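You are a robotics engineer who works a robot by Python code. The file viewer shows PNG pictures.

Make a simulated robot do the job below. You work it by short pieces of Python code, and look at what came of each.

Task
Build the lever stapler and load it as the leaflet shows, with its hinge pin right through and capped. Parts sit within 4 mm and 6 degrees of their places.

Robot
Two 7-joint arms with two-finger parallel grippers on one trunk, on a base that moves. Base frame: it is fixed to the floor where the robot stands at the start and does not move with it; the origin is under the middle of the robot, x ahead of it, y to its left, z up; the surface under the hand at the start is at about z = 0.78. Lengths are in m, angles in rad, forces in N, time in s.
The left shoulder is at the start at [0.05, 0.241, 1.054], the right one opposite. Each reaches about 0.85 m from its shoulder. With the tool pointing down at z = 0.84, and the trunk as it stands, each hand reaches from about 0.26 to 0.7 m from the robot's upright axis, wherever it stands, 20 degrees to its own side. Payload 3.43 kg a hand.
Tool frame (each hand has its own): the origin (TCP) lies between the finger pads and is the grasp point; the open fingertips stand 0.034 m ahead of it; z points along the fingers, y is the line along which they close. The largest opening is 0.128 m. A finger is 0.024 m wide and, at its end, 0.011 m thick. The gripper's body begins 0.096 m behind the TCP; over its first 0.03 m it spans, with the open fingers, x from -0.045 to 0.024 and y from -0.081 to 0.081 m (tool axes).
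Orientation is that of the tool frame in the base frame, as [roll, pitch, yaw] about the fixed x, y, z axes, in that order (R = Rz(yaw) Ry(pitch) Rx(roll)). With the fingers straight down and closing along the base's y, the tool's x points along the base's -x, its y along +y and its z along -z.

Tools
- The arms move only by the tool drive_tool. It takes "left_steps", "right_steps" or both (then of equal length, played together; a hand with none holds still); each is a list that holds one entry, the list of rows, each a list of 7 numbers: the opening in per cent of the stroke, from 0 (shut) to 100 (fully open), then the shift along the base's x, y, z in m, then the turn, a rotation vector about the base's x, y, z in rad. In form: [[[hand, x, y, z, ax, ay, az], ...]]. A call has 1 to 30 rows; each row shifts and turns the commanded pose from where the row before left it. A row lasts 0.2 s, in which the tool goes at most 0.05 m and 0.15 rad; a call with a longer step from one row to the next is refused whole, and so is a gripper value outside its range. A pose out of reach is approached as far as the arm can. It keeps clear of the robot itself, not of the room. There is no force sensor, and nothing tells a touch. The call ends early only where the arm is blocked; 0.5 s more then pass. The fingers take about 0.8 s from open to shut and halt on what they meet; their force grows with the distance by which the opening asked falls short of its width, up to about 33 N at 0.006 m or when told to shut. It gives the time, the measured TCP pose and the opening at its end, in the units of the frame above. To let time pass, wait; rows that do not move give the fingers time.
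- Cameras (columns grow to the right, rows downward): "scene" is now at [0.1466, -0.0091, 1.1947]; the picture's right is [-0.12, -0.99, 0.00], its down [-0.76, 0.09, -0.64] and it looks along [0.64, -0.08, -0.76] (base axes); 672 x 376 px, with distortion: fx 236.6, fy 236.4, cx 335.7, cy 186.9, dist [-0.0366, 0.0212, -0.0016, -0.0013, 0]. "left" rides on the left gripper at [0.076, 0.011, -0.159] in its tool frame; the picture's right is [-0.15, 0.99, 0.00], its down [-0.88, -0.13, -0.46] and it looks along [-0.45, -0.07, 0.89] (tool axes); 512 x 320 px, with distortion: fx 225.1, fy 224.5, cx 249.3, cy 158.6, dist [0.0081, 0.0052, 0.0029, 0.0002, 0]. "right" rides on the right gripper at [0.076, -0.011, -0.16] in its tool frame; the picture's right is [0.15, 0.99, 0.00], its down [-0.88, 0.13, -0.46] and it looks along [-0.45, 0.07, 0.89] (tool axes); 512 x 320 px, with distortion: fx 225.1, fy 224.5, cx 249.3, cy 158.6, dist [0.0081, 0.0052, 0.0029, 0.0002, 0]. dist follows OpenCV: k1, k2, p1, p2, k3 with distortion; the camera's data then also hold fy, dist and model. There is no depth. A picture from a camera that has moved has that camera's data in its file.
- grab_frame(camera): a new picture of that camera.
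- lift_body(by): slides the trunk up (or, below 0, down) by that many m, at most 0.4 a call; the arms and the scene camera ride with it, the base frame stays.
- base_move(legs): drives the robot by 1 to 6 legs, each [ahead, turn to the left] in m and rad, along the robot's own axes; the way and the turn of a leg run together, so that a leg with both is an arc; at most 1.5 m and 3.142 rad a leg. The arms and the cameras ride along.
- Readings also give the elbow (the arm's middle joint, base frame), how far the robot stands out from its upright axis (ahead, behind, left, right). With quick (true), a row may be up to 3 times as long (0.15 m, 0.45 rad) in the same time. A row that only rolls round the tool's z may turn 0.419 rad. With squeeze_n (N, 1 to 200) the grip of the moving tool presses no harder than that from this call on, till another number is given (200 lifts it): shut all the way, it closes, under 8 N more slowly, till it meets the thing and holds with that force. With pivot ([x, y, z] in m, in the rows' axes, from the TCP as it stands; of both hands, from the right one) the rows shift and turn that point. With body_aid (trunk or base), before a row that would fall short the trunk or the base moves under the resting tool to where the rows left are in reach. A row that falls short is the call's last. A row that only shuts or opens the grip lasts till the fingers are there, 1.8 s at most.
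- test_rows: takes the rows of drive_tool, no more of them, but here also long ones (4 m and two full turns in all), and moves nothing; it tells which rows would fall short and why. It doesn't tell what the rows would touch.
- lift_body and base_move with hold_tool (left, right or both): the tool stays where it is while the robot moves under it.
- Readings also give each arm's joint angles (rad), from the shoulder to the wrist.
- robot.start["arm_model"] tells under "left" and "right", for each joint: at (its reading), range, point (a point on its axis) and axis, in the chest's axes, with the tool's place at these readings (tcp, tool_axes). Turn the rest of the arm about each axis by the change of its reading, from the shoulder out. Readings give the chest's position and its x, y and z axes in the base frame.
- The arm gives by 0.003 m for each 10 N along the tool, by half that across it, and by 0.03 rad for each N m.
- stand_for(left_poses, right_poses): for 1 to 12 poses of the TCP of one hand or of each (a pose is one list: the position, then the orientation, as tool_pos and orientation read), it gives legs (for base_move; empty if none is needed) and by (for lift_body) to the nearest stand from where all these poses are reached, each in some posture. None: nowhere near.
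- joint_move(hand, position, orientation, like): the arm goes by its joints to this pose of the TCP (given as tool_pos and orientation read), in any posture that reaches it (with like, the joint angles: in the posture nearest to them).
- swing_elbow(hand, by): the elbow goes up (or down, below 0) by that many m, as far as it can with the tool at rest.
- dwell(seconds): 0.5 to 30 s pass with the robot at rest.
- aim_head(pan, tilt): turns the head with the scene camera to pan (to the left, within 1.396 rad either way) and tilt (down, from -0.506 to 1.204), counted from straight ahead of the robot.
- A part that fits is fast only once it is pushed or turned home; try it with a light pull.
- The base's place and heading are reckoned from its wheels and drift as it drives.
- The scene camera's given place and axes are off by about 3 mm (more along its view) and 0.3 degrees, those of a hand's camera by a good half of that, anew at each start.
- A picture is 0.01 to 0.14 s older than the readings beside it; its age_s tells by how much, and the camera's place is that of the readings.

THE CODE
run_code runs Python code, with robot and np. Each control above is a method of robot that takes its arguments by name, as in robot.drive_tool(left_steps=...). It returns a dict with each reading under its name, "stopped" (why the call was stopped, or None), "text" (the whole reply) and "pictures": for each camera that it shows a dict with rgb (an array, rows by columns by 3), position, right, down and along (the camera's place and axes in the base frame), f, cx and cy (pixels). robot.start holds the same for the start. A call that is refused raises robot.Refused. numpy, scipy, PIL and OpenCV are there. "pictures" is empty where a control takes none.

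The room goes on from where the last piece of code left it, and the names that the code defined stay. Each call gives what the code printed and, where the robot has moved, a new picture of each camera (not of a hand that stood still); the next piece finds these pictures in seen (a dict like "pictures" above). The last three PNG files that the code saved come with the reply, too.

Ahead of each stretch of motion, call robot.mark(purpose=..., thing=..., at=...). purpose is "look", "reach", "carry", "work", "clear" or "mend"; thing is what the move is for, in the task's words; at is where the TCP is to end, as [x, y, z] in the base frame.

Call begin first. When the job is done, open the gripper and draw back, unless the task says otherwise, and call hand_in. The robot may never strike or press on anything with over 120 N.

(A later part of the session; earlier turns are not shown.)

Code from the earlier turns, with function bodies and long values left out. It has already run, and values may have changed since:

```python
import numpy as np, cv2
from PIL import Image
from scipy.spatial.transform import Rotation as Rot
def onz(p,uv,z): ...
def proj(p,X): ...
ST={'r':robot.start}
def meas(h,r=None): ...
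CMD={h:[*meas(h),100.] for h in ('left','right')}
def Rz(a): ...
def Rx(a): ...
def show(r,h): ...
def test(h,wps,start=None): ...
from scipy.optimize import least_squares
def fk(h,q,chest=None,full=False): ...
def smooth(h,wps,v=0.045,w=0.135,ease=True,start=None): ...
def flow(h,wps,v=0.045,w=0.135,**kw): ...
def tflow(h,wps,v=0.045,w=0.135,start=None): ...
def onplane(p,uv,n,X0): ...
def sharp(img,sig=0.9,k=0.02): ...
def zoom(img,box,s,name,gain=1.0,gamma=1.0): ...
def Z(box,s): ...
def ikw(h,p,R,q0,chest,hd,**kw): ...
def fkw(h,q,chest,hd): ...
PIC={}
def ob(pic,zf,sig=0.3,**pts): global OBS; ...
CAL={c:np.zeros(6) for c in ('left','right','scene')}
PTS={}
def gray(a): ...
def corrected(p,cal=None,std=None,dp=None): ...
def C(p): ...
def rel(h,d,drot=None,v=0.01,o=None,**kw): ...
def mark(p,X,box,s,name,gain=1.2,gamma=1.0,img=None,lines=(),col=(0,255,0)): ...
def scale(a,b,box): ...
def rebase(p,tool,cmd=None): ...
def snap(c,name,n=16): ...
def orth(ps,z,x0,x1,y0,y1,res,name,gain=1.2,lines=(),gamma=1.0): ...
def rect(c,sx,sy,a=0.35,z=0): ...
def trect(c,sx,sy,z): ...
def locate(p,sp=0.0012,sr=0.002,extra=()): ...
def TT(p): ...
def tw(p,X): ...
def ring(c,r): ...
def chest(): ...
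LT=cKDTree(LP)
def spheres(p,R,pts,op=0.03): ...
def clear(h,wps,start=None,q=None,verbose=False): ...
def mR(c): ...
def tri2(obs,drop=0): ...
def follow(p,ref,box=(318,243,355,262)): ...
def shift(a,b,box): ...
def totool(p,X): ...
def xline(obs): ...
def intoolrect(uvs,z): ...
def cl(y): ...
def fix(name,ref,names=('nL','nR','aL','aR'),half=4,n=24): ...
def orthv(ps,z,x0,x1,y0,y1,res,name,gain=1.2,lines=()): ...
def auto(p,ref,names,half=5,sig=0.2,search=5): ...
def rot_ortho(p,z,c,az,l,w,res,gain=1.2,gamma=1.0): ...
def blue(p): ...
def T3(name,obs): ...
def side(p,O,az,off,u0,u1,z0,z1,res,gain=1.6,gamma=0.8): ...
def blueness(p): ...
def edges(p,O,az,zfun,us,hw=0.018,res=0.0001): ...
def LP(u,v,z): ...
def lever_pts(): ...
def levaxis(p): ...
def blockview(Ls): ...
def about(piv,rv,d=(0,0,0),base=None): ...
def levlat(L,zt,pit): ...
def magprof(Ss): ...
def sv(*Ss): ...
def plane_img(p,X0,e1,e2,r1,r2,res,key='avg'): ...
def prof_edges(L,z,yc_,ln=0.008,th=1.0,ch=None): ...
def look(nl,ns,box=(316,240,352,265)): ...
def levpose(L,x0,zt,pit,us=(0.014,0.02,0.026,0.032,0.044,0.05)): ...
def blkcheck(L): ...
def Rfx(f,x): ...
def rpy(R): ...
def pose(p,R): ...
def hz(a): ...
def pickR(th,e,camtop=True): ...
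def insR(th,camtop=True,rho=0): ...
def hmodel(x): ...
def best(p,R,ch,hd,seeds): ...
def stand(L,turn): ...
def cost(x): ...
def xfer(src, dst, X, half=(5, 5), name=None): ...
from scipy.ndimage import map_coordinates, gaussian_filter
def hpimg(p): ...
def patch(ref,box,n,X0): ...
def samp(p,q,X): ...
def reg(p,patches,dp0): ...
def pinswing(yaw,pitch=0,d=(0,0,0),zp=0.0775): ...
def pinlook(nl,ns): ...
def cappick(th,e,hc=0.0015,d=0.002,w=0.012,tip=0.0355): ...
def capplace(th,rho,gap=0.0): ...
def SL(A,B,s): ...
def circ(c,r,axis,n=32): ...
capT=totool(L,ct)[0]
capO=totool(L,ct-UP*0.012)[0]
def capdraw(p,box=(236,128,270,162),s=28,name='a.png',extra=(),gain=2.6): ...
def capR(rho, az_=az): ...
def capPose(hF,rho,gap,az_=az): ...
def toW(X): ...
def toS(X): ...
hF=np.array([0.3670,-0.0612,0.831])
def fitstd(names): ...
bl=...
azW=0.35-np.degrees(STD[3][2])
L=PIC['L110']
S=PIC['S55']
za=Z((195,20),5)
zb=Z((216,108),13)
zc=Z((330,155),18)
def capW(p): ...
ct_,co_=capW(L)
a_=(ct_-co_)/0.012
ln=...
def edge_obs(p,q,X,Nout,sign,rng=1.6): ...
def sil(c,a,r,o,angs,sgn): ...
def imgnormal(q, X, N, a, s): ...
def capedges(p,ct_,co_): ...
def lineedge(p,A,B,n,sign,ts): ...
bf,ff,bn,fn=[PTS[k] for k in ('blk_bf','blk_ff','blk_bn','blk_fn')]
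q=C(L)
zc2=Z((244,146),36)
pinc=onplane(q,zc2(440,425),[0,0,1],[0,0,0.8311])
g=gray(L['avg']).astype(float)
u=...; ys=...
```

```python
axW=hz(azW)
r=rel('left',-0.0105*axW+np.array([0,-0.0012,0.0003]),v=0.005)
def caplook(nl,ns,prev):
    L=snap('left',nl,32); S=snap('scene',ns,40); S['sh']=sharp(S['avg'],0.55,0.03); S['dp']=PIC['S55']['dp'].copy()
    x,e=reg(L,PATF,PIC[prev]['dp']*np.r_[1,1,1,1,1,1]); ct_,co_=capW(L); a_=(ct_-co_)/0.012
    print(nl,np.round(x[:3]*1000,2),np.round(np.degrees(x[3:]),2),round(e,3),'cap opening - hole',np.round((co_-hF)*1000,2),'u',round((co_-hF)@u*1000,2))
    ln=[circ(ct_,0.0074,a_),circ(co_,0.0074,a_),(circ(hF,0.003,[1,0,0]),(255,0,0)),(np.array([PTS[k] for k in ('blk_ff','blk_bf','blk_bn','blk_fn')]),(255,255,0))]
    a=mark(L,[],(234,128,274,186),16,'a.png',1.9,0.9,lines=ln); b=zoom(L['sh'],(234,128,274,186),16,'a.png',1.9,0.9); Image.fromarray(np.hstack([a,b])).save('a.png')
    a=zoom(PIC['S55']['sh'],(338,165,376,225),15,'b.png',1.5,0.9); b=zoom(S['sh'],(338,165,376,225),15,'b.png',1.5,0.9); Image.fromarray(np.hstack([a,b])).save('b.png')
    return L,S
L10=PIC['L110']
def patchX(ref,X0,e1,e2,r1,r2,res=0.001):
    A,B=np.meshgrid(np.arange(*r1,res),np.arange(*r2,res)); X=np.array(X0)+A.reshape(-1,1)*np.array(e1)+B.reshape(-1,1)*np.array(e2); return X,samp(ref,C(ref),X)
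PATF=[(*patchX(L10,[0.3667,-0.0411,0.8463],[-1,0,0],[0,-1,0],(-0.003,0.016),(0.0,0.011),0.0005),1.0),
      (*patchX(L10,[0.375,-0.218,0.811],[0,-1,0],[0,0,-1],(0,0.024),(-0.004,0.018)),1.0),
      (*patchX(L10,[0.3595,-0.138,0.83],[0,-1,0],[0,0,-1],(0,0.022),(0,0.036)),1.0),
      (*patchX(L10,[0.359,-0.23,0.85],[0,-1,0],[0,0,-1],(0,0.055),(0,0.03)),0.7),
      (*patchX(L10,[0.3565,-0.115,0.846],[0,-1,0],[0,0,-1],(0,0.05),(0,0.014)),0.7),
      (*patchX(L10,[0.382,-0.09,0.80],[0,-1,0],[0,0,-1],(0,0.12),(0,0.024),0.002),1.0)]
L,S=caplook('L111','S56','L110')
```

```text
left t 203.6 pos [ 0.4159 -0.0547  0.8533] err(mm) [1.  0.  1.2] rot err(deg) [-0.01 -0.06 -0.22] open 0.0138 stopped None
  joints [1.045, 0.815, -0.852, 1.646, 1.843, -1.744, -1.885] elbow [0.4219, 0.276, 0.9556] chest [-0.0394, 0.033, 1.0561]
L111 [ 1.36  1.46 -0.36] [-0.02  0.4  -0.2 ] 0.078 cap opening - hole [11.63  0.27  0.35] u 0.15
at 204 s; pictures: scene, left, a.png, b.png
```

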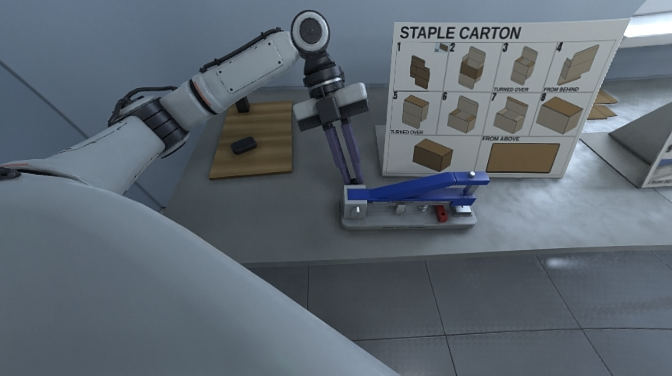

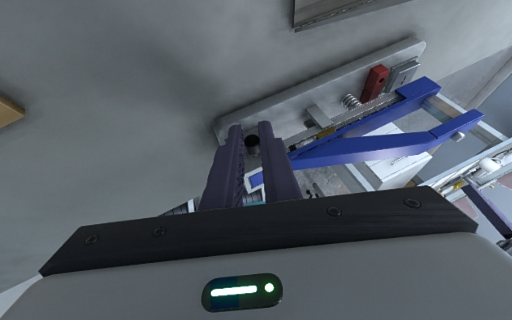

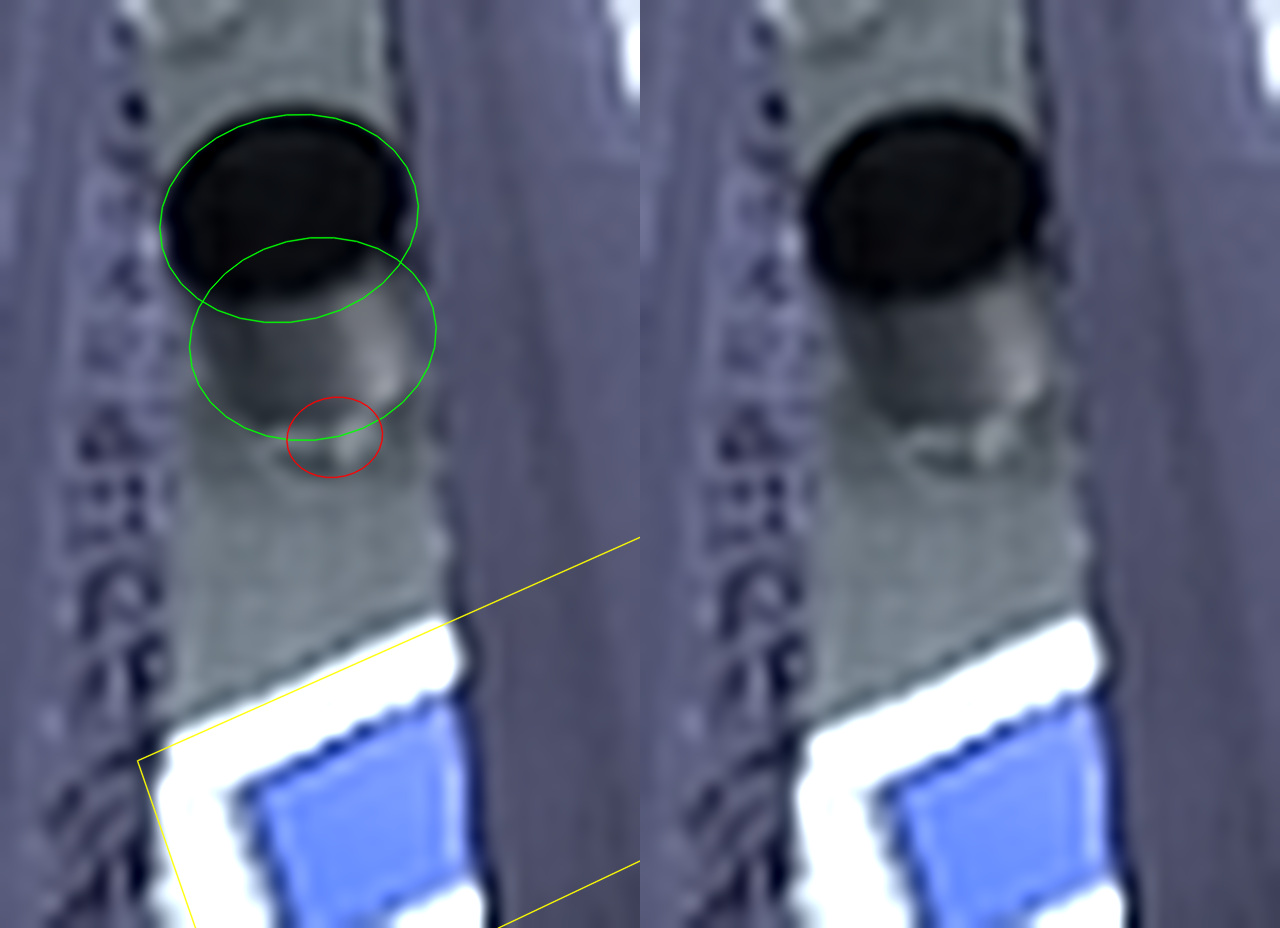

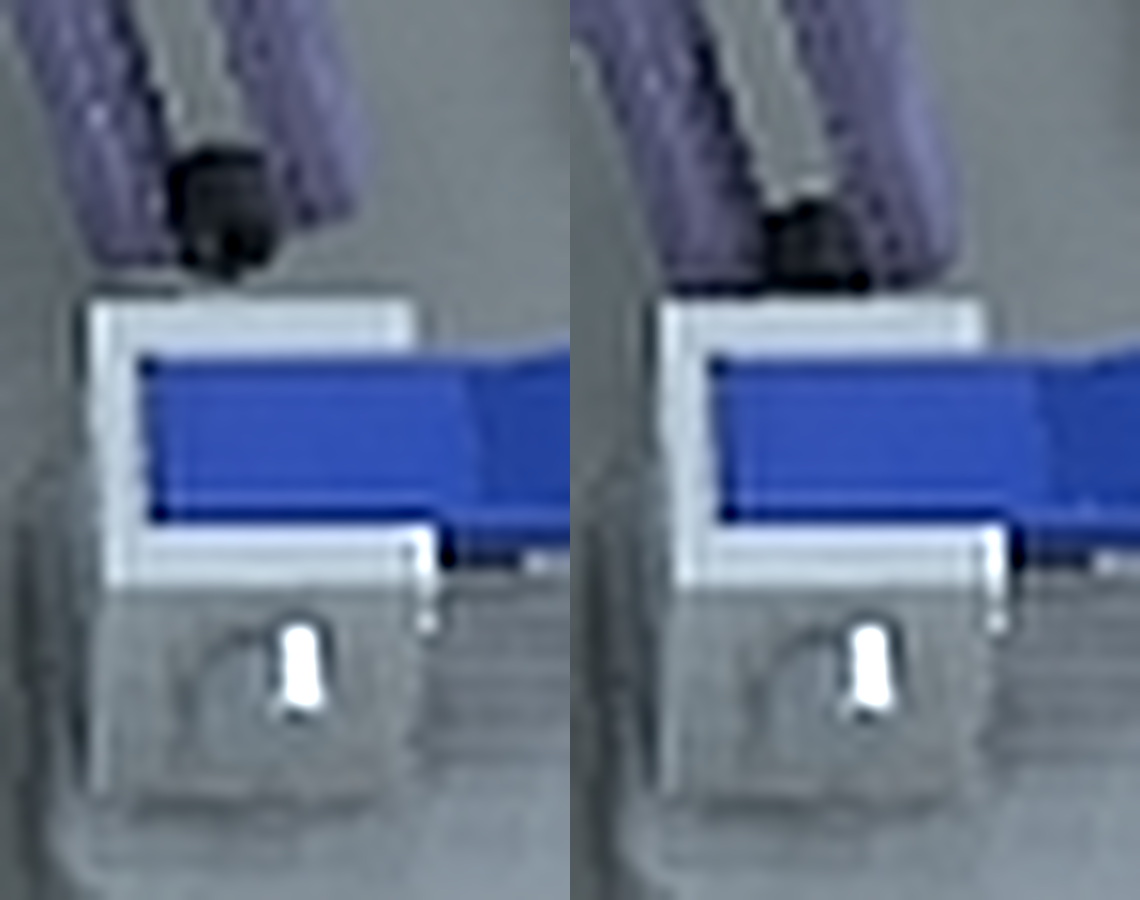

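```python
robot.mark(purpose='work',thing='cap',at=(CMD['left'][0]-0.013*axW).tolist())
r=rel('left',-0.007*axW+np.array([0,0.0002,-0.0002]),v=0.0025)
L,S=caplook('L112','S57','L111')
def headpos(S):
    g=gray(S['avg']).astype(float)[203:222,353:363]; w=np.clip(g-150,0,None); return (w.sum(1)@np.arange(203,222))/w.sum()
print([round(headpos(PIC[n]),2) for n in ('S55','S56','S57')],shift(PIC['S55']['avg'],S['avg'],(340,186,372,204)))
```

```text
left t 204.7 pos [ 0.4083 -0.053   0.8535] err(mm) [0.4 1.3 1.6] rot err(deg) [ 0.06 -0.02 -0.36] open 0.0138 stopped None
  joints [1.038, 0.822, -0.85, 1.676, 1.847, -1.737, -1.866] elbow [0.4216, 0.2785, 0.9531] chest [-0.0393, 0.033, 1.0561]
L112 [4.58 1.69 0.95] [ 0.21  0.94 -0.55] 0.089 cap opening - hole [7.23 1.7  1.92] u 1.08
[np.float64(208.99), np.float64(208.98), np.float64(209.55)] [-0.0268  0.0521]
at 205 s; pictures: scene, left, a.png, b.png
```

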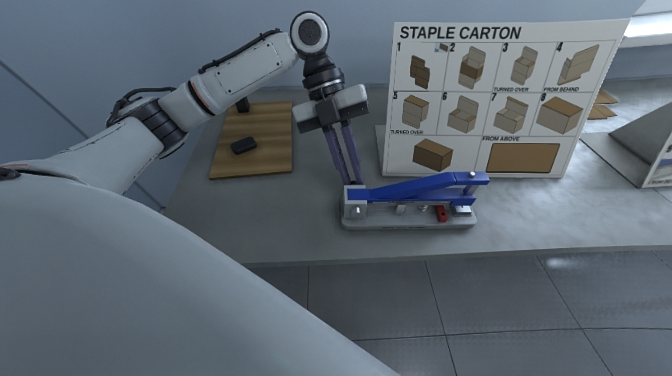

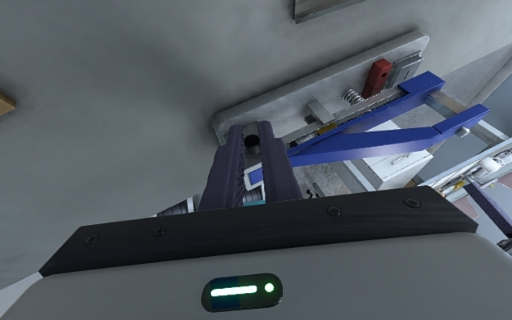

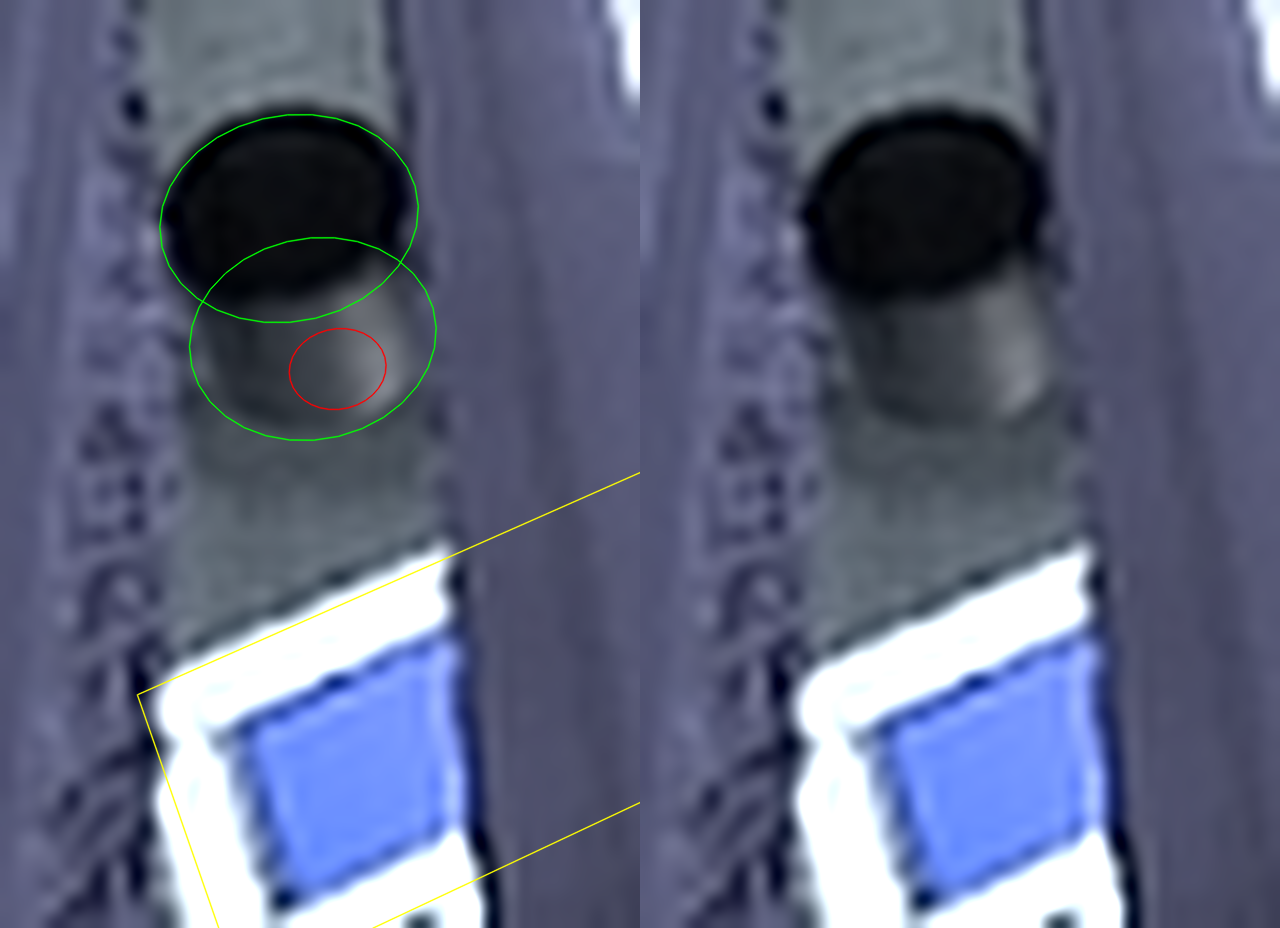

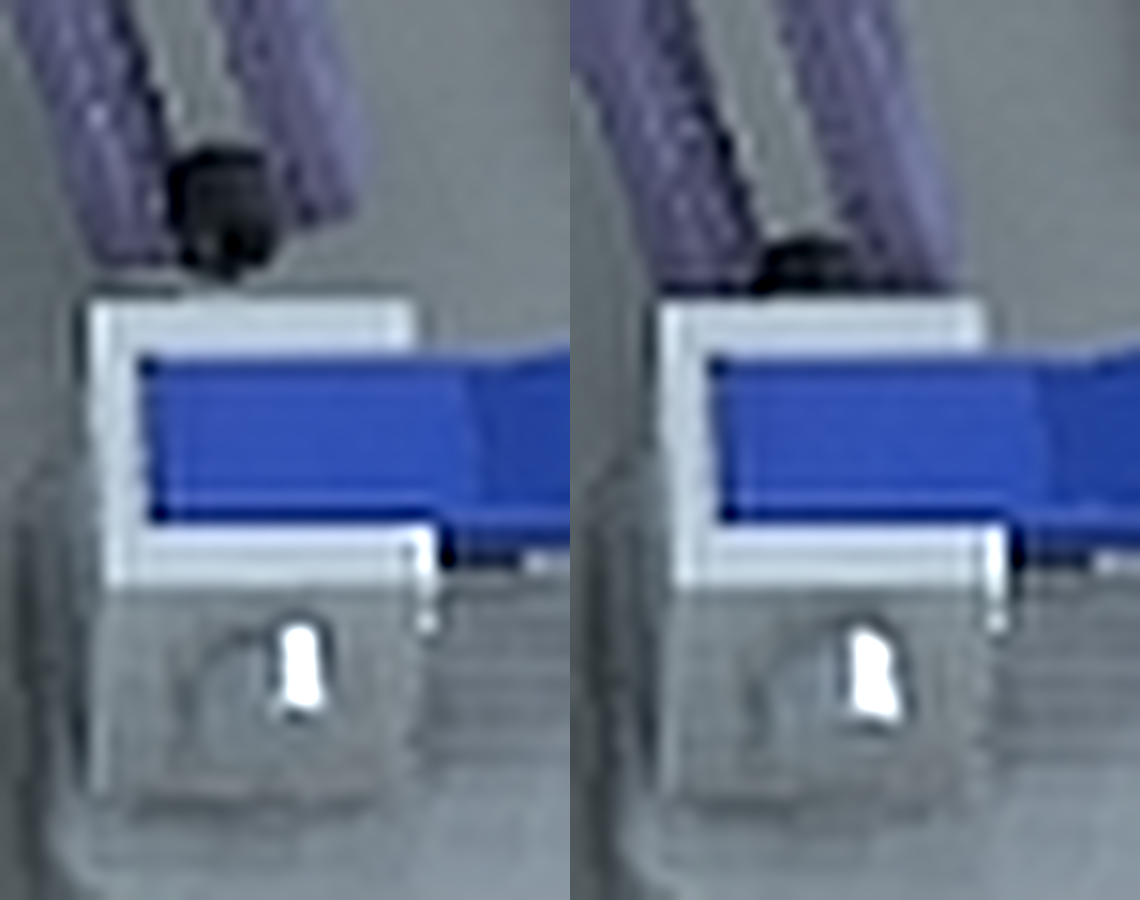

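```python
def fingermask(p,X):
    uv=proj(C(p),X); m=np.zeros((320,512),np.uint8)
    cv2.fillPoly(m,[np.array([(228,122),(246,122),(247,150),(247,215),(196,215),(214,146)],np.int32),np.array([(255,118),(275,118),(286,135),(306,205),(262,205),(259,160)],np.int32)],1)
    cv2.circle(m,(252,144),12,1,-1)
    return m[np.clip(uv[:,1].round().astype(int),0,319),np.clip(uv[:,0].round().astype(int),0,511)]==0
def reg2(p,patches,dp0,sp=0.002,sr=0.003,dpc=None):
    p['dp']=np.array(dp0); P=[]
    for X,v,w in patches:
        k=fingermask(p,X)&fingermask(L10,X); P.append((X[k],v[k],w))
    dpc=L10['dp'] if dpc is None else dpc
    def f(dp):
        q=corrected(p,dp=dp); return np.concatenate([w*(samp(p,q,X)-v)/0.25 for X,v,w in P]+[(dp-dpc)/np.r_[[sp]*3,[sr]*3]*1.0])
    s=least_squares(f,dp0,x_scale=0.001,jac='3-point'); p['dp']=s.x; return s.x,np.sqrt(np.mean(s.fun**2))*0.25
for n in ('L111','L112'):
    p=PIC[n]; x,e=reg2(p,PATF,L10['dp'],sp=0.0005,sr=0.0006); ct_,co_=capW(p)
    print(n,np.round(x[:3]*1000,2),np.round(np.degrees(x[3:]),2),round(e,3),np.round((co_-hF)*1000,2),'u',round((co_-hF)@u*1000,2))
    print('  blue corner', end=' ')
    blue=p['avg'][...,2]-p['avg'][...,0]
ims=[np.clip(plane_img(PIC[n],[0.372,-0.036,0.8463],[0,-1,0],[-1,0,0],(0,0.03),(0,0.03),0.00007,'avg')*1.0,0,255).astype(np.uint8) for n in ('L110','L111','L112')]
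im=np.hstack(ims).copy()
for k in range(3):
    for x in range(0,429,43): im[::6,k*ims[0].shape[1]+x]=(255,255,0)
for y in range(0,im.shape[0],43): im[y,::8]=(255,255,0)
Image.fromarray(im).save('a.png')
for n in ('S55','S56','S57'):
    S=PIC[n]; g=gray(S['avg']).astype(float); print(n,np.round(g[174:186,349:358].mean(1)).astype(int),np.round(g[181:184,345:362].mean(0)).astype(int))
a=[zoom(PIC[n]['sh'],(340,168,368,192),18,'b.png',2.0,0.8) for n in ('S55','S56','S57')]; Image.fromarray(np.hstack(a)).save('b.png')
```

```text
L111 [ 0.26  1.16 -0.58] [-0.1   0.01 -0.05] 0.04 [10.7  -0.18 -0.07] u -0.15
  blue corner L112 [ 1.2   0.96 -0.2 ] [-0.1   0.01 -0.04] 0.049 [4.29 0.46 0.33] u 0.35
  blue corner S55 [ 51  27  22  22  22  21  22  26  32  54  76 116] [43 47 49 48 47 30 28 22 14 26 37 61 72 73 73 72 72]
S56 [ 63  60  61  57  40  23  22  21  19  11  35 110] [42 43 42 40 31 20  8 11 11 14 20 18 22 36 32 37 42]
S57 [ 66  64  64  60  59  59  51  27  21  17  37 107] [43 48 42 37 35 23 11 12 11 15 24 28 35 35 37 40 43]
at 205 s; pictures: a.png, b.png
```

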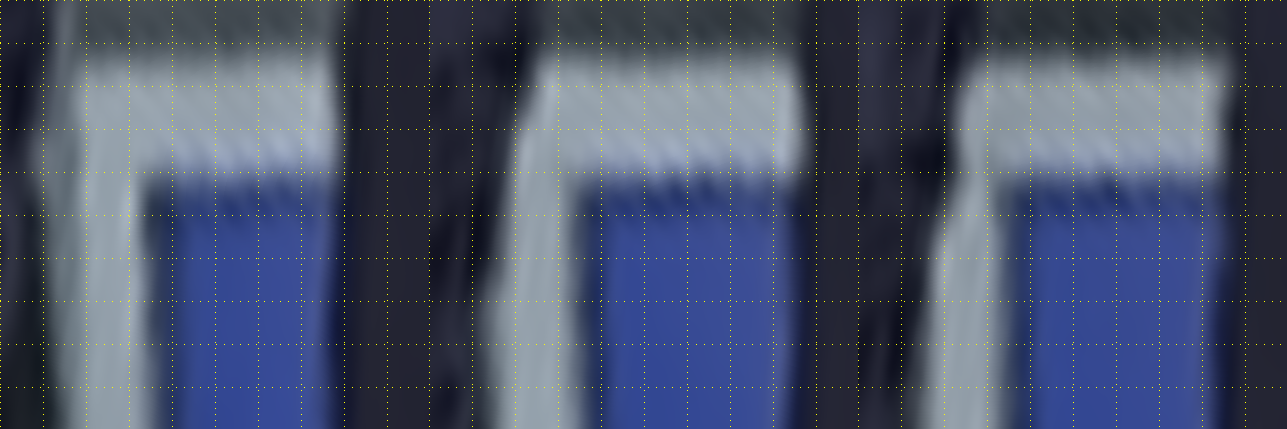

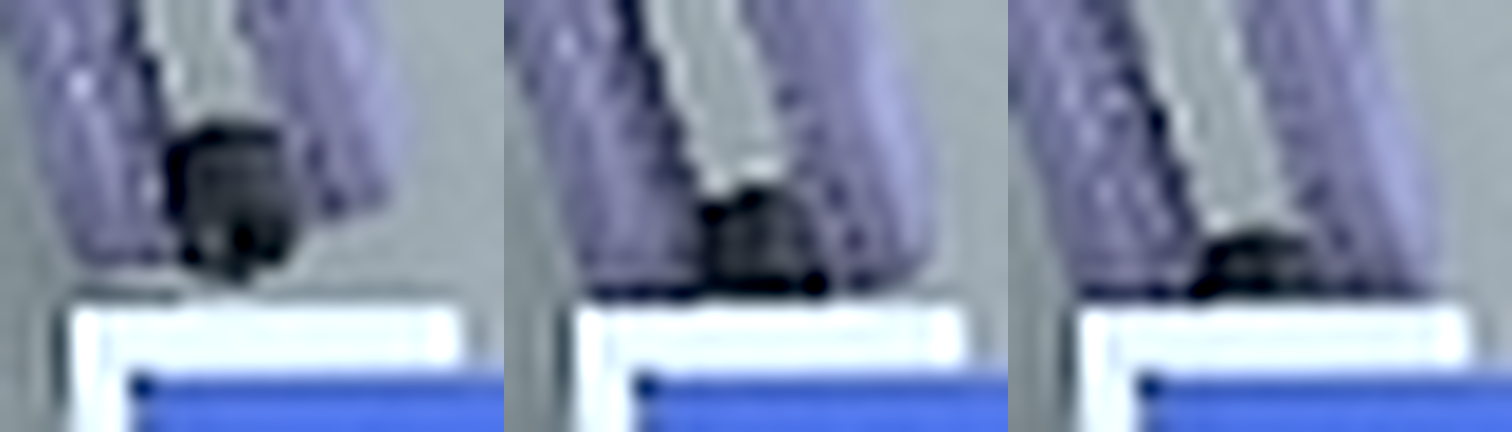

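```python
t_,R_=meas('right'); print(t_,R_.round(3),CMD['right'])
CMD['right']=[t_.copy(),R_.copy(),100.0]
headS=np.array([0.3242-0.011-0.0014,-0.0615,0.831]); headW=toW(headS); print(headW)
edge=np.array([0.0115,0,0.035])
def pushPose(gap,th=32,rho=12):
    R=Rz(azW)@Rx(rho)@pickR(th,0); return headW-axW*gap-R@edge,R
for th,rho in ((32,0),(32,12),(25,20)):
    p_,R_=pushPose(0.012,th,rho); print(th,rho,p_,R_[:,2],'wrist',p_-0.236*R_[:,2])
    wr=[(np.array([0.17,-0.27,0.93]),SL(CMD['right'][1],R_,0.6),20),(p_+np.array([-0.012,-0.025,0.018]),R_,2),(p_,R_,2)]
    t=tflow('right',wr+[(p_+0.02*axW,R_,2)])
    ch,hd=chest(); q=ST['r']['right_joint angles']
    for w in smooth('right',wr): q,e1,e2=ikw('right',w[0],w[1],q,ch,hd,margin=0.02)
    pts=fkw('right',q,ch,hd)[2]; print(np.round(q,2),'elbow',pts[3])
    SR=spheres(p_+0.02*axW,R_,pts,0.0); SLf=spheres(CMD['left'][0]-0.008*axW,CMD['left'][1],fkw('left',ST['r']['left_joint angles'],ch,hd)[2],0.015)
    print(sorted((round(np.linalg.norm(a[0]-b[0])-a[1]-b[1],3),a[2],b[2]) for a in SR for b in SLf if not(a[2]=='finger' and b[2]=='finger'))[:2])
print(CAL)
```

```text
[-0.0124 -0.4664  0.9496] [[ 0.933 -0.319  0.166]
 [-0.314 -0.948 -0.056]
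 [ 0.175  0.001 -0.985]] [array([ 0.0428, -0.5062,  0.9491]), array([[ 0.9309, -0.3239,  0.1686],
       [-0.3189, -0.9461, -0.0571],
       [ 0.178 , -0.0006, -0.984 ]]), 100.0]
[ 0.3209 -0.0573  0.831 ]
32 0 [ 0.2806 -0.0558  0.8546] [ 0.5295 -0.0198 -0.848 ] wrist [ 0.1556 -0.0512  1.0547]
14 rows
right hand would fall short: row 10, 11, 12, 13, 14 (row 10: joint 1, 2 at its end (1 is at the shoulder); short by 0.04 m and 0.035 rad; another posture of the arm reaches the last pose; with body_aid the robot looks for a place from which the rows are in reach)
[-1.13  2.55  1.2   2.46 -2.05  0.74  1.48] elbow [-0.0187 -0.4633  1.163 ]
[(np.float64(0.103), 'cam', 'body'), (np.float64(0.11), 'cam', 'body')]
32 12 [ 0.2804 -0.0607  0.8541] [ 0.5362  0.1563 -0.8295] wrist [ 0.1539 -0.0976  1.0498]
13 rows
right hand would fall short: row 10, 11, 12, 13 (row 10: joint 1, 2 at its end (1 is at the shoulder); short by 0.034 m and 0.035 rad; another posture of the arm reaches the last pose; with body_aid the robot looks for a place from which the rows are in reach)
[-1.13  2.55  1.15  2.43 -2.06  0.62  1.57] elbow [-0.0187 -0.4636  1.1621]
[(np.float64(0.105), 'cam', 'body'), (np.float64(0.114), 'cam', 'body')]
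25 20 [ 0.2833 -0.0651  0.8562] [ 0.4339  0.2939 -0.8517] wrist [ 0.1809 -0.1345  1.0572]
13 rows
right hand would fall short: row 10, 11, 12, 13 (row 10: joint 1, 2 at its end (1 is at the shoulder); short by 0.012 m and 0.0 rad; another posture of the arm reaches the last pose; with body_aid the robot looks for a place from which the rows are in reach)
[-1.13  2.55  1.14  2.36 -1.83  0.53  1.43] elbow [-0.0187 -0.4637  1.1619]
[(np.float64(0.089), 'cam', 'body'), (np.float64(0.099), 'cam', 'body')]
{'left': array([-0.0009,  0.0017, -0.0014, -0.0035, -0.0017,  0.0023]), 'right': array([-0.0011, -0.0009,  0.002 ,  0.0003, -0.0011,  0.0005]), 'scene': array([ 0.0062, -0.0006,  0.0029, -0.0002, -0.0027,  0.0012])}
at 205 s; pictures: scene
```

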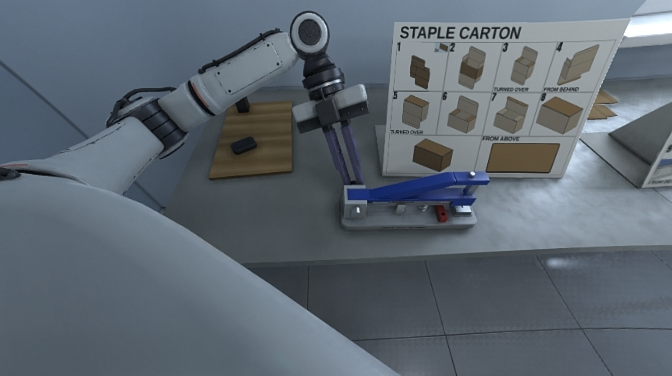

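```python
am=robot.start['arm_model']['right']; 
js=am['joints'] if isinstance(am,dict) and 'joints' in am else None
print(am.keys() if isinstance(am,dict) else type(am))
rgR=np.array([j['range'] for j in js]) if js else np.array(am['range']); print(rgR)
midR=rgR.mean(1); halfR=(rgR[:,1]-rgR[:,0])/2
def bestR(p,R,seeds):
    ch,hd=chest(); Rb=Rz(np.degrees(hd)); pl=Rb.T@(np.array(p)-ch); Rl=Rb.T@R; out=[]
    for q0 in seeds:
        def f(q):
            pp,RR=fk('right',q,np.zeros(3)); return np.r_[pp-pl,0.2*Rot.from_matrix(RR@Rl.T).as_rotvec(),0.004*((q-midR)/halfR)**3]
        s=least_squares(f,np.clip(q0,rgR[:,0]+0.02,rgR[:,1]-0.02),bounds=(rgR[:,0]+0.01,rgR[:,1]-0.01)); e=np.linalg.norm(s.fun[:6])
        if e<0.002: out.append((np.min(halfR-np.abs(s.x-midR)),s.x))
    return out
qr=np.array(ST['r']['right_joint angles']); rs=np.random.RandomState(0)
sd=[qr]+[midR+halfR*0.6*rs.uniform(-1,1,7) for _ in range(8)]
for th,rho in ((32,12),(25,20),(15,20)):
    p_,R_=pushPose(0.012,th,rho); o_=bestR(p_,R_,sd); seen_=[]
    for m,q in o_:
        if any(np.abs(q-s).max()<0.1 for s in seen_): continue
        seen_.append(q); print(th,rho,round(m,2),np.round(q,2),'elbow',np.round(fkw('right',q,ch,hd)[2][3],2))
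```

```text
dict_keys(['at', 'range', 'point', 'axis', 'slides', 'tcp', 'tool_axes'])
[[-1.1519  2.9671]
 [-0.4014  2.5656]
 [-2.5656  2.5656]
 [ 0.0349  2.5133]
 [-2.8623  2.8623]
 [-2.0071  2.0071]
 [-3.002   3.002 ]]
32 12 0.28 [ 1.72  0.16 -1.69  2.24 -2.1   1.22  1.72] elbow [ 0.1  -0.39  1.1 ]
32 12 0.28 [ 1.7   0.16 -1.68  2.24  1.03 -1.24 -1.43] elbow [ 0.11 -0.39  1.09]
25 20 0.34 [ 1.63  0.27 -1.61  2.17 -1.93  1.11  1.52] elbow [ 0.08 -0.42  1.07]
15 20 0.51 [ 1.67  0.24 -1.6   2.01 -1.62  1.11  1.29] elbow [ 0.09 -0.41  1.09]
at 205 s; pictures: none, as the robot has not moved
```

```python
th,rho=22,18
p_,R_=pushPose(0.012,th,rho); pv=p_+np.array([-0.02,-0.03,0.04])
m,qt=bestR(pv,R_,[np.array([1.63,0.27,-1.61,2.17,-1.93,1.11,1.52])])[0]; print(m,np.round(qt,2),pv)
SLf=spheres(CMD['left'][0],CMD['left'][1],fkw('left',ST['r']['left_joint angles'],ch,hd)[2],0.015)
for s in np.linspace(0,1,11):
    q=qr+(qt-qr)*s; p,R,pts=fkw('right',q,ch,hd); SR=spheres(p,R,pts,0.128)
    print(round(s,1),np.round(p,3),'tip',np.round(p+R[:,2]*0.035,3),'z',np.round(R[:,2],2),'elb',np.round(pts[3],2),'wr',np.round(pts[5],2),'leaf',round(min(LT.query(c)[0]-rr for c,rr,n in SR),3))
```

```text
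0.31480094208631515 [ 1.78  0.37 -1.57  2.2  -1.67  1.13  1.4 ] [ 0.2648 -0.0947  0.8978]
0.0 [-0.015 -0.468  0.949] tip [-0.009 -0.47   0.915] z [ 0.17 -0.06 -0.98] elb [-0.33 -0.35  1.23] wr [-0.06 -0.45  1.18] leaf 0.432
0.1 [ 0.011 -0.462  0.928] tip [ 0.021 -0.461  0.895] z [ 0.29  0.03 -0.96] elb [-0.35 -0.38  1.18] wr [-0.06 -0.47  1.15] leaf 0.396
0.2 [ 0.047 -0.447  0.911] tip [ 0.061 -0.443  0.879] z [ 0.39  0.12 -0.92] elb [-0.34 -0.42  1.13] wr [-0.04 -0.47  1.13] leaf 0.357
0.3 [ 0.091 -0.422  0.9  ] tip [ 0.107 -0.415  0.869] z [ 0.45  0.21 -0.87] elb [-0.31 -0.45  1.08] wr [-0.02 -0.47  1.1 ] leaf 0.316
0.4 [ 0.137 -0.387  0.896] tip [ 0.154 -0.377  0.867] z [ 0.49  0.29 -0.83] elb [-0.28 -0.47  1.05] wr [ 0.02 -0.45  1.09] leaf 0.279
0.5 [ 0.18  -0.343  0.899] tip [ 0.197 -0.331  0.871] z [ 0.49  0.36 -0.8 ] elb [-0.22 -0.49  1.03] wr [ 0.06 -0.43  1.09] leaf 0.25
0.6 [ 0.216 -0.293  0.905] tip [ 0.233 -0.279  0.878] z [ 0.47  0.4  -0.78] elb [-0.17 -0.5   1.02] wr [ 0.1  -0.39  1.09] leaf 0.222
0.7 [ 0.243 -0.238  0.911] tip [ 0.258 -0.224  0.884] z [ 0.45  0.42 -0.79] elb [-0.1  -0.5   1.03] wr [ 0.14 -0.34  1.1 ] leaf 0.198
0.8 [ 0.259 -0.184  0.914] tip [ 0.273 -0.17   0.885] z [ 0.41  0.41 -0.81] elb [-0.04 -0.49  1.05] wr [ 0.16 -0.28  1.11] leaf 0.185
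0.9 [ 0.265 -0.135  0.91 ] tip [ 0.279 -0.122  0.88 ] z [ 0.39  0.36 -0.85] elb [ 0.01 -0.47  1.08] wr [ 0.17 -0.22  1.11] leaf 0.179
1.0 [ 0.265 -0.095  0.898] tip [ 0.278 -0.085  0.867] z [ 0.38  0.27 -0.88] elb [ 0.05 -0.43  1.12] wr [ 0.17 -0.16  1.11] leaf 0.176
at 205 s; pictures: none, as the robot has not moved
```

```python
robot.mark(purpose='reach',thing='hinge pin head',at=pushPose(0.0,th,rho)[0].tolist())
r=robot.joint_move(hand='right',position=pv.tolist(),orientation=[float(x) for x in rpy(R_)],like=[float(x) for x in qt]); ST['r']=r
CMD['right']=[pv.copy(),R_.copy(),100.0]; show(r,'right'); print(r['left_tool_pos'])
t=test('right',[(p_,R_,2),(p_+0.022*axW,R_,2)])
if 'every row' in t['text'] and not r['stopped']:
    r=flow('right',[(p_,R_,2)],v=0.013); print(r['left_tool_pos'])
    Rr=snap('right','R21',32); S=snap('scene','S58',32); S['sh']=sharp(S['avg'],0.55,0.03); L=snap('left','L113',32)
    zoom(Rr['sh'],(190,50,330,170),8,'a.png',1.3); zoom(S['sh'],(320,165,400,235),12,'b.png',1.4); zoom(L['sh'],(216,108,292,200),10,'c.png',1.6)
```

```text
Traceback (most recent call last):
  File "code237", line 3, in <module>
    r=robot.joint_move(hand='right',position=pv.tolist(),orientation=[float(x) for x in rpy(R_)],like=[float(x) for x in qt]); ST['r']=r
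Refused: it found no way there; nothing moved
at 205 s; pictures: scene
```

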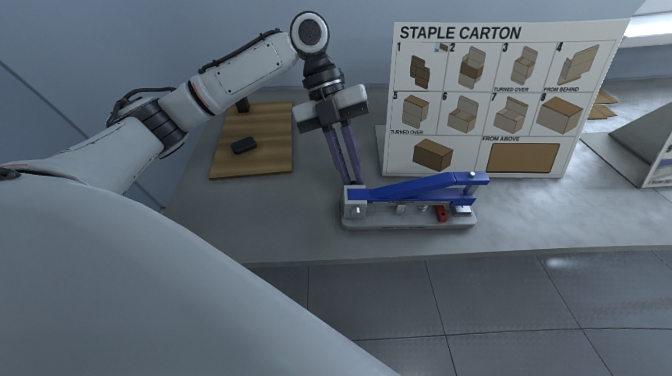

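```python
for th,rho in ((22,18),(15,22),(10,25),(20,30),(5,15)):
    p_,R_=pushPose(0.012,th,rho)
    wr=[]
    for s in (0.3,0.55,0.8):
        q=qr+(qt-qr)*s; p,R,pts=fkw('right',q,ch,hd); wr.append((p,R,20))
    wr+=[(p_+np.array([-0.01,-0.02,0.02]),R_,2),(p_,R_,2)]
    print(th,rho); t=tflow('right',wr+[(p_+0.02*axW,R_,2)])
```

```text
22 18
15 rows
right hand would fall short: row 12, 13, 14, 15 (row 12: joint 1, 2 at its end (1 is at the shoulder); short by 0.007 m and 0.017 rad; another posture of the arm reaches the last pose; with body_aid the robot looks for a place from which the rows are in reach)
15 22
15 rows
right hand would fall short: row 12, 13, 14, 15 (row 12: joint 1, 2 at its end (1 is at the shoulder); short by 0.007 m and 0.017 rad; another posture of the arm reaches the last pose; with body_aid the robot looks for a place from which the rows are in reach)
10 25
15 rows
right hand would fall short: row 12, 13, 14, 15 (row 12: joint 1, 2 at its end (1 is at the shoulder); short by 0.006 m and 0.017 rad; another posture of the arm reaches the last pose; with body_aid the robot looks for a place from which the rows are in reach)
20 30
15 rows
right hand would fall short: row 13, 14, 15 (row 13: joint 1, 2 at its end (1 is at the shoulder); short by 0.034 m and 0.035 rad; another posture of the arm reaches the last pose; with body_aid the robot looks for a place from which the rows are in reach)
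5 15
16 rows
right hand would fall short: row 13, 14, 15, 16 (row 13: joint 1, 2 at its end (1 is at the shoulder); short by 0.032 m and 0.122 rad; another posture of the arm reaches the last pose; with body_aid the robot looks for a place from which the rows are in reach)
at 205 s; pictures: scene
```

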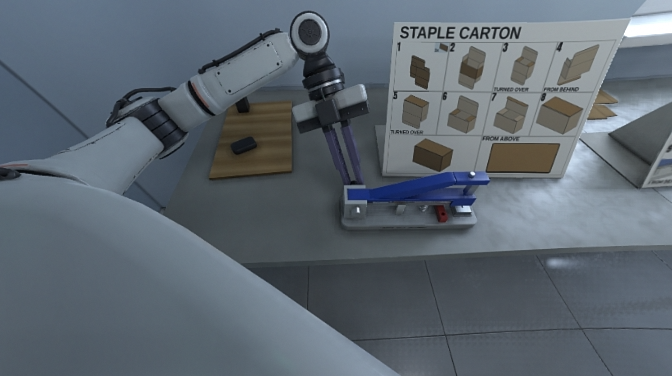

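```python
th,rho=15,22
p_,R_=pushPose(0.012,th,rho); done=False
for off in ([-0.015,-0.05,0.04],[-0.025,-0.10,0.05],[-0.05,-0.17,0.06]):
    pv=p_+np.array(off); m,qt=bestR(pv,R_,[np.array([1.63,0.27,-1.61,2.17,-1.93,1.11,1.52])])[0]
    tips=np.array([(lambda f:f[0]+f[1][:,2]*0.035)(fkw('right',qr+(qt-qr)*s,ch,hd)) for s in np.linspace(0,1,21)])
    print(pv,np.round(qt,2),'tip max x',tips[:,0].max().round(3),'min z',tips[:,2].min().round(3))
    if tips[:,0].max()>0.30: continue
    try:
        r=robot.joint_move(hand='right',position=pv.tolist(),orientation=[float(x) for x in rpy(R_)],like=[float(x) for x in qt]); ST['r']=r; done=True; break
    except robot.Refused as e: print('refused',e)
if done:
    CMD['right']=[pv.copy(),R_.copy(),100.0]; show(r,'right'); print(r['text'])
    t=test('right',[(p_,R_,2),(p_+0.022*axW,R_,2)])
```

```text
[ 0.2733 -0.1177  0.8996] [ 1.72  0.44 -1.53  2.07 -1.46  1.14  1.14] tip max x 0.283 min z 0.868
refused it found no way there; nothing moved
[ 0.2633 -0.1677  0.9096] [ 1.72  0.6  -1.51  2.08 -1.39  1.18  0.99] tip max x 0.273 min z 0.876
right t 208.3 pos [ 0.2642 -0.1685  0.9104] err(mm) [ 0.9 -0.8  0.8] rot err(deg) [0.03 0.02 0.15] open 0.128 stopped None
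  joints [1.7, 0.602, -1.478, 2.08, -1.389, 1.201, 0.988] elbow [-0.0011, -0.4748, 1.0915] chest [-0.0387, 0.0352, 1.0538]
t: 208.3
left_tool_pos: [0.4085, -0.0529, 0.8535]
left_orientation: [2.743, 0.483, -0.234]
left_opening: 0.0138
left_joint angles: [1.058, 0.831, -0.871, 1.676, 1.861, -1.728, -1.868]
left_elbow: [0.4244, 0.2793, 0.958]
right_tool_pos: [0.2642, -0.1685, 0.9104]
right_orientation: [-2.745, -0.242, -0.135]
right_opening: 0.128
right_joint angles: [1.7, 0.602, -1.478, 2.08, -1.389, 1.201, 0.988]
right_elbow: [-0.0011, -0.4748, 1.0915]
trunk travel left (down, up): [-0.227, 0.174]
robot x, y, heading: [-0.0398, 0.0321, -0.594]
stands out: [0.56, 0.28, 0.534, 0.46]
chest position: [-0.0387, 0.0352, 1.0538]
chest axes: [[0.8318, -0.5551, -0.0001], [0.5551, 0.8318, -0.0001], [0.0001, 0.0, 1.0]]
head pan, tilt: [0.548, 0.901]
every row is in reach
at 208 s; pictures: scene, right
```

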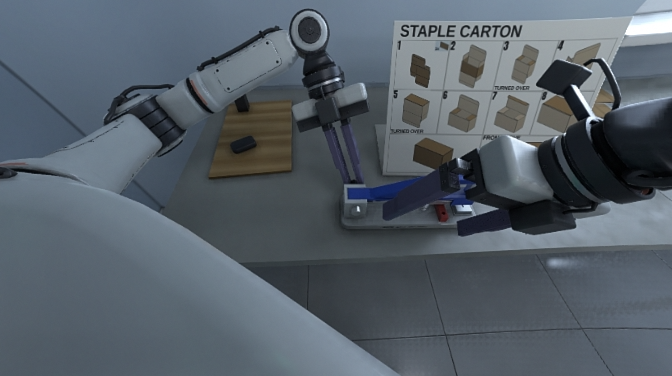

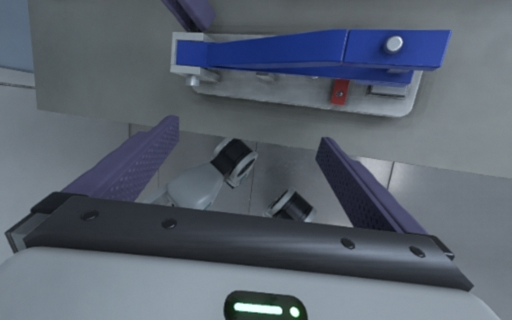

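```python
Rr=snap('right','R21',32)
zoom(Rr['sh'],(160,10,460,125),5,'c.png',1.2)
r=flow('right',[(p_+np.array([-0.008,-0.03,0.018]),R_,2),(p_,R_,2)],v=0.026); print(r['left_tool_pos'])
Rr=snap('right','R22',32); S=snap('scene','S58',32); S['sh']=sharp(S['avg'],0.55,0.03); L=snap('left','L113',32)
zoom(Rr['sh'],(200,45,320,155),9,'a.png',1.3); zoom(S['sh'],(320,165,400,235),12,'b.png',1.4)
```

```text
right t 209.9 pos [ 0.2876 -0.0671  0.86  ] err(mm) [-0.7  0.6  0.4] rot err(deg) [-0.19  0.1   0.21] open 0.0024 stopped None
  joints [1.646, 0.271, -1.58, 2.018, -1.62, 1.108, 1.272] elbow [0.0847, -0.4152, 1.0758] chest [-0.0388, 0.0353, 1.0538]
[0.4085, -0.0529, 0.8534]
at 210 s; pictures: scene, right, c.png, a.png, b.png
```

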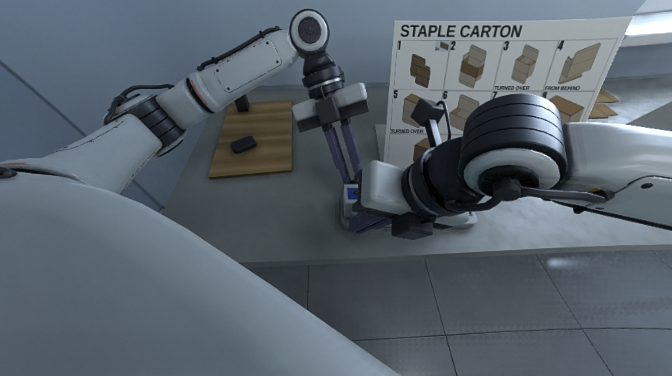

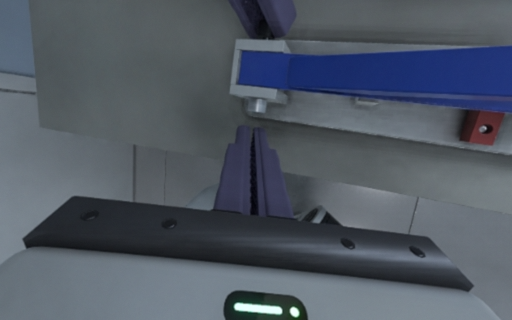

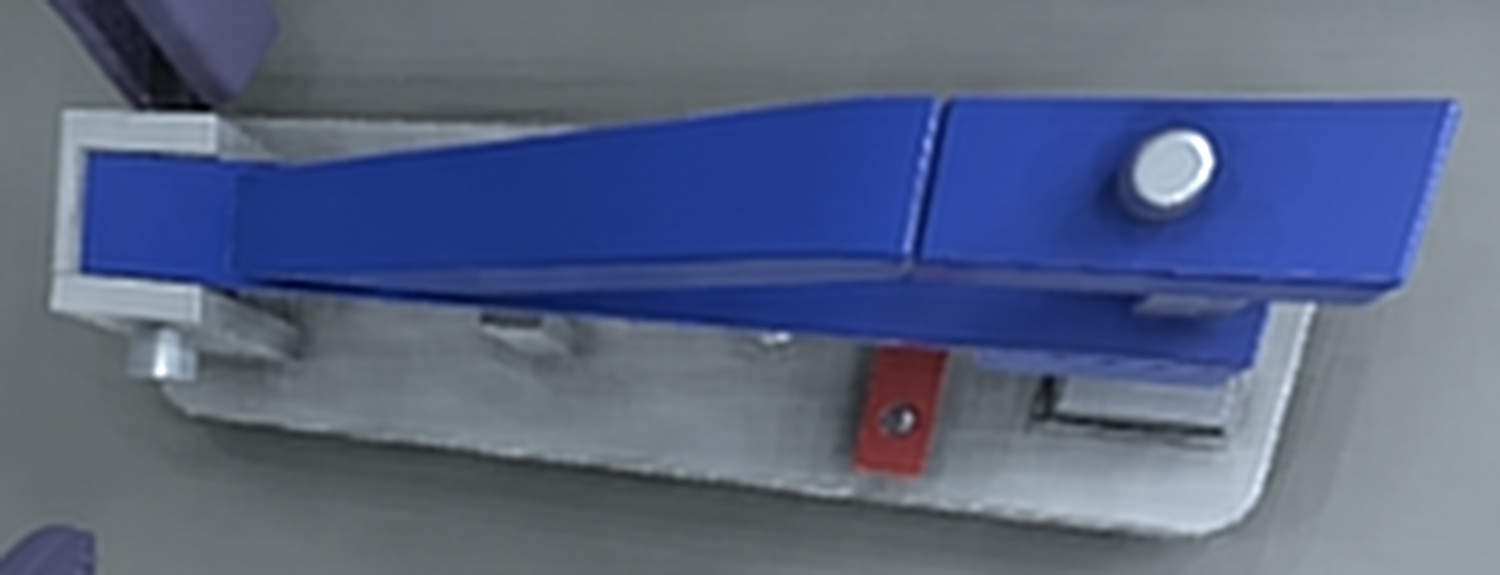

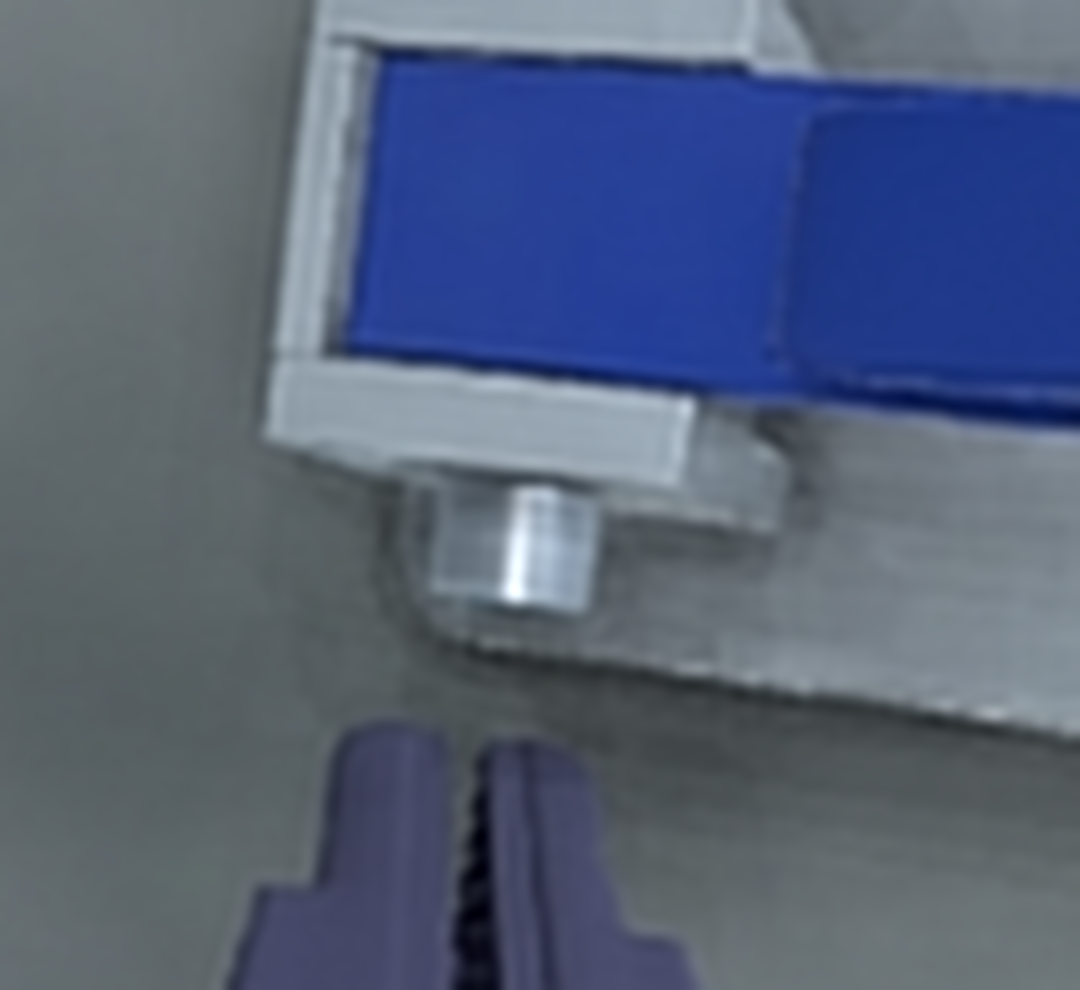

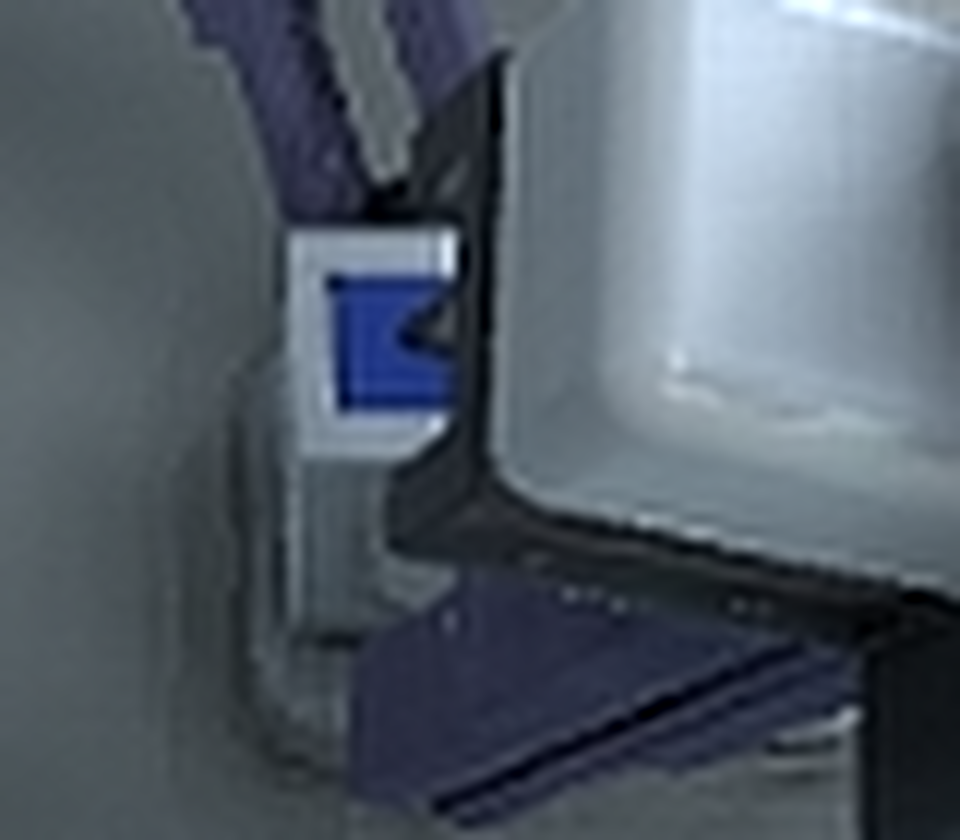

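```python
R2=PIC['R22']; za=Z((200,45),9)
zoom(R2['sh'],(222,0,312,60),12,'b.png',2.2,0.8)
ob('R22',za,sig=0.3,blk_bn=(265,440),blk_fn=(682,487))
ob('R22',lambda u,v:(u,v),sig=0.6,rN=(485,128.5))
locate(R2,sp=0.002,sr=0.003)
q=C(R2)
for n,uv in dict(head_out_L=(432,597),head_out_R=(588,612),head_in_L=(440,480),head_in_R=(603,492)).items(): print(n,onz(q,za(*uv),0.832))
eW=toS(tw(R2,edge)[0]); print('edge',eW)
ln=[np.array([bf,bn,fn,ff,bf]),circ([0.3242,-0.0615,0.831],0.008,[1,0,0]),circ([0.3132,-0.0615,0.831],0.008,[1,0,0]),(toS(tw(R2,[edge+[0,-0.011,0],edge+[0,0.011,0]])),(255,0,0))]
L=PIC['L113']; reg2(L,PATF,PIC['L112']['dp'],sp=0.0007,sr=0.0008); ct_,co_=capW(L); print((co_-hF)*1000)
ln+=[circ(co_,0.0074,[1,0,0]),circ(ct_,0.0074,[1,0,0])]
mark(R2,[],(215,10,305,140),8,'a.png',1.6,0.9,lines=ln)
```

```text
R22 dp [0.38 0.37 0.86] [-0.02  0.01 -0.1 ] res [[0.05, -0.12], [-0.07, 0.04], [0.04, 0.26]]
  true TCP [ 0.2885 -0.067   0.8603] cmd [ 0.2883 -0.0677  0.8596] t2 [ 0.2887 -0.0653  0.8611]
head_out_L [ 0.3119 -0.0549  0.832 ]
head_out_R [ 0.3128 -0.071   0.832 ]
head_in_L [ 0.3232 -0.0539  0.832 ]
head_in_R [ 0.3241 -0.0705  0.832 ]
edge [ 0.2999 -0.061   0.8317]
[4.4748 0.7435 0.297 ]
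at 210 s; pictures: b.png, a.png
```

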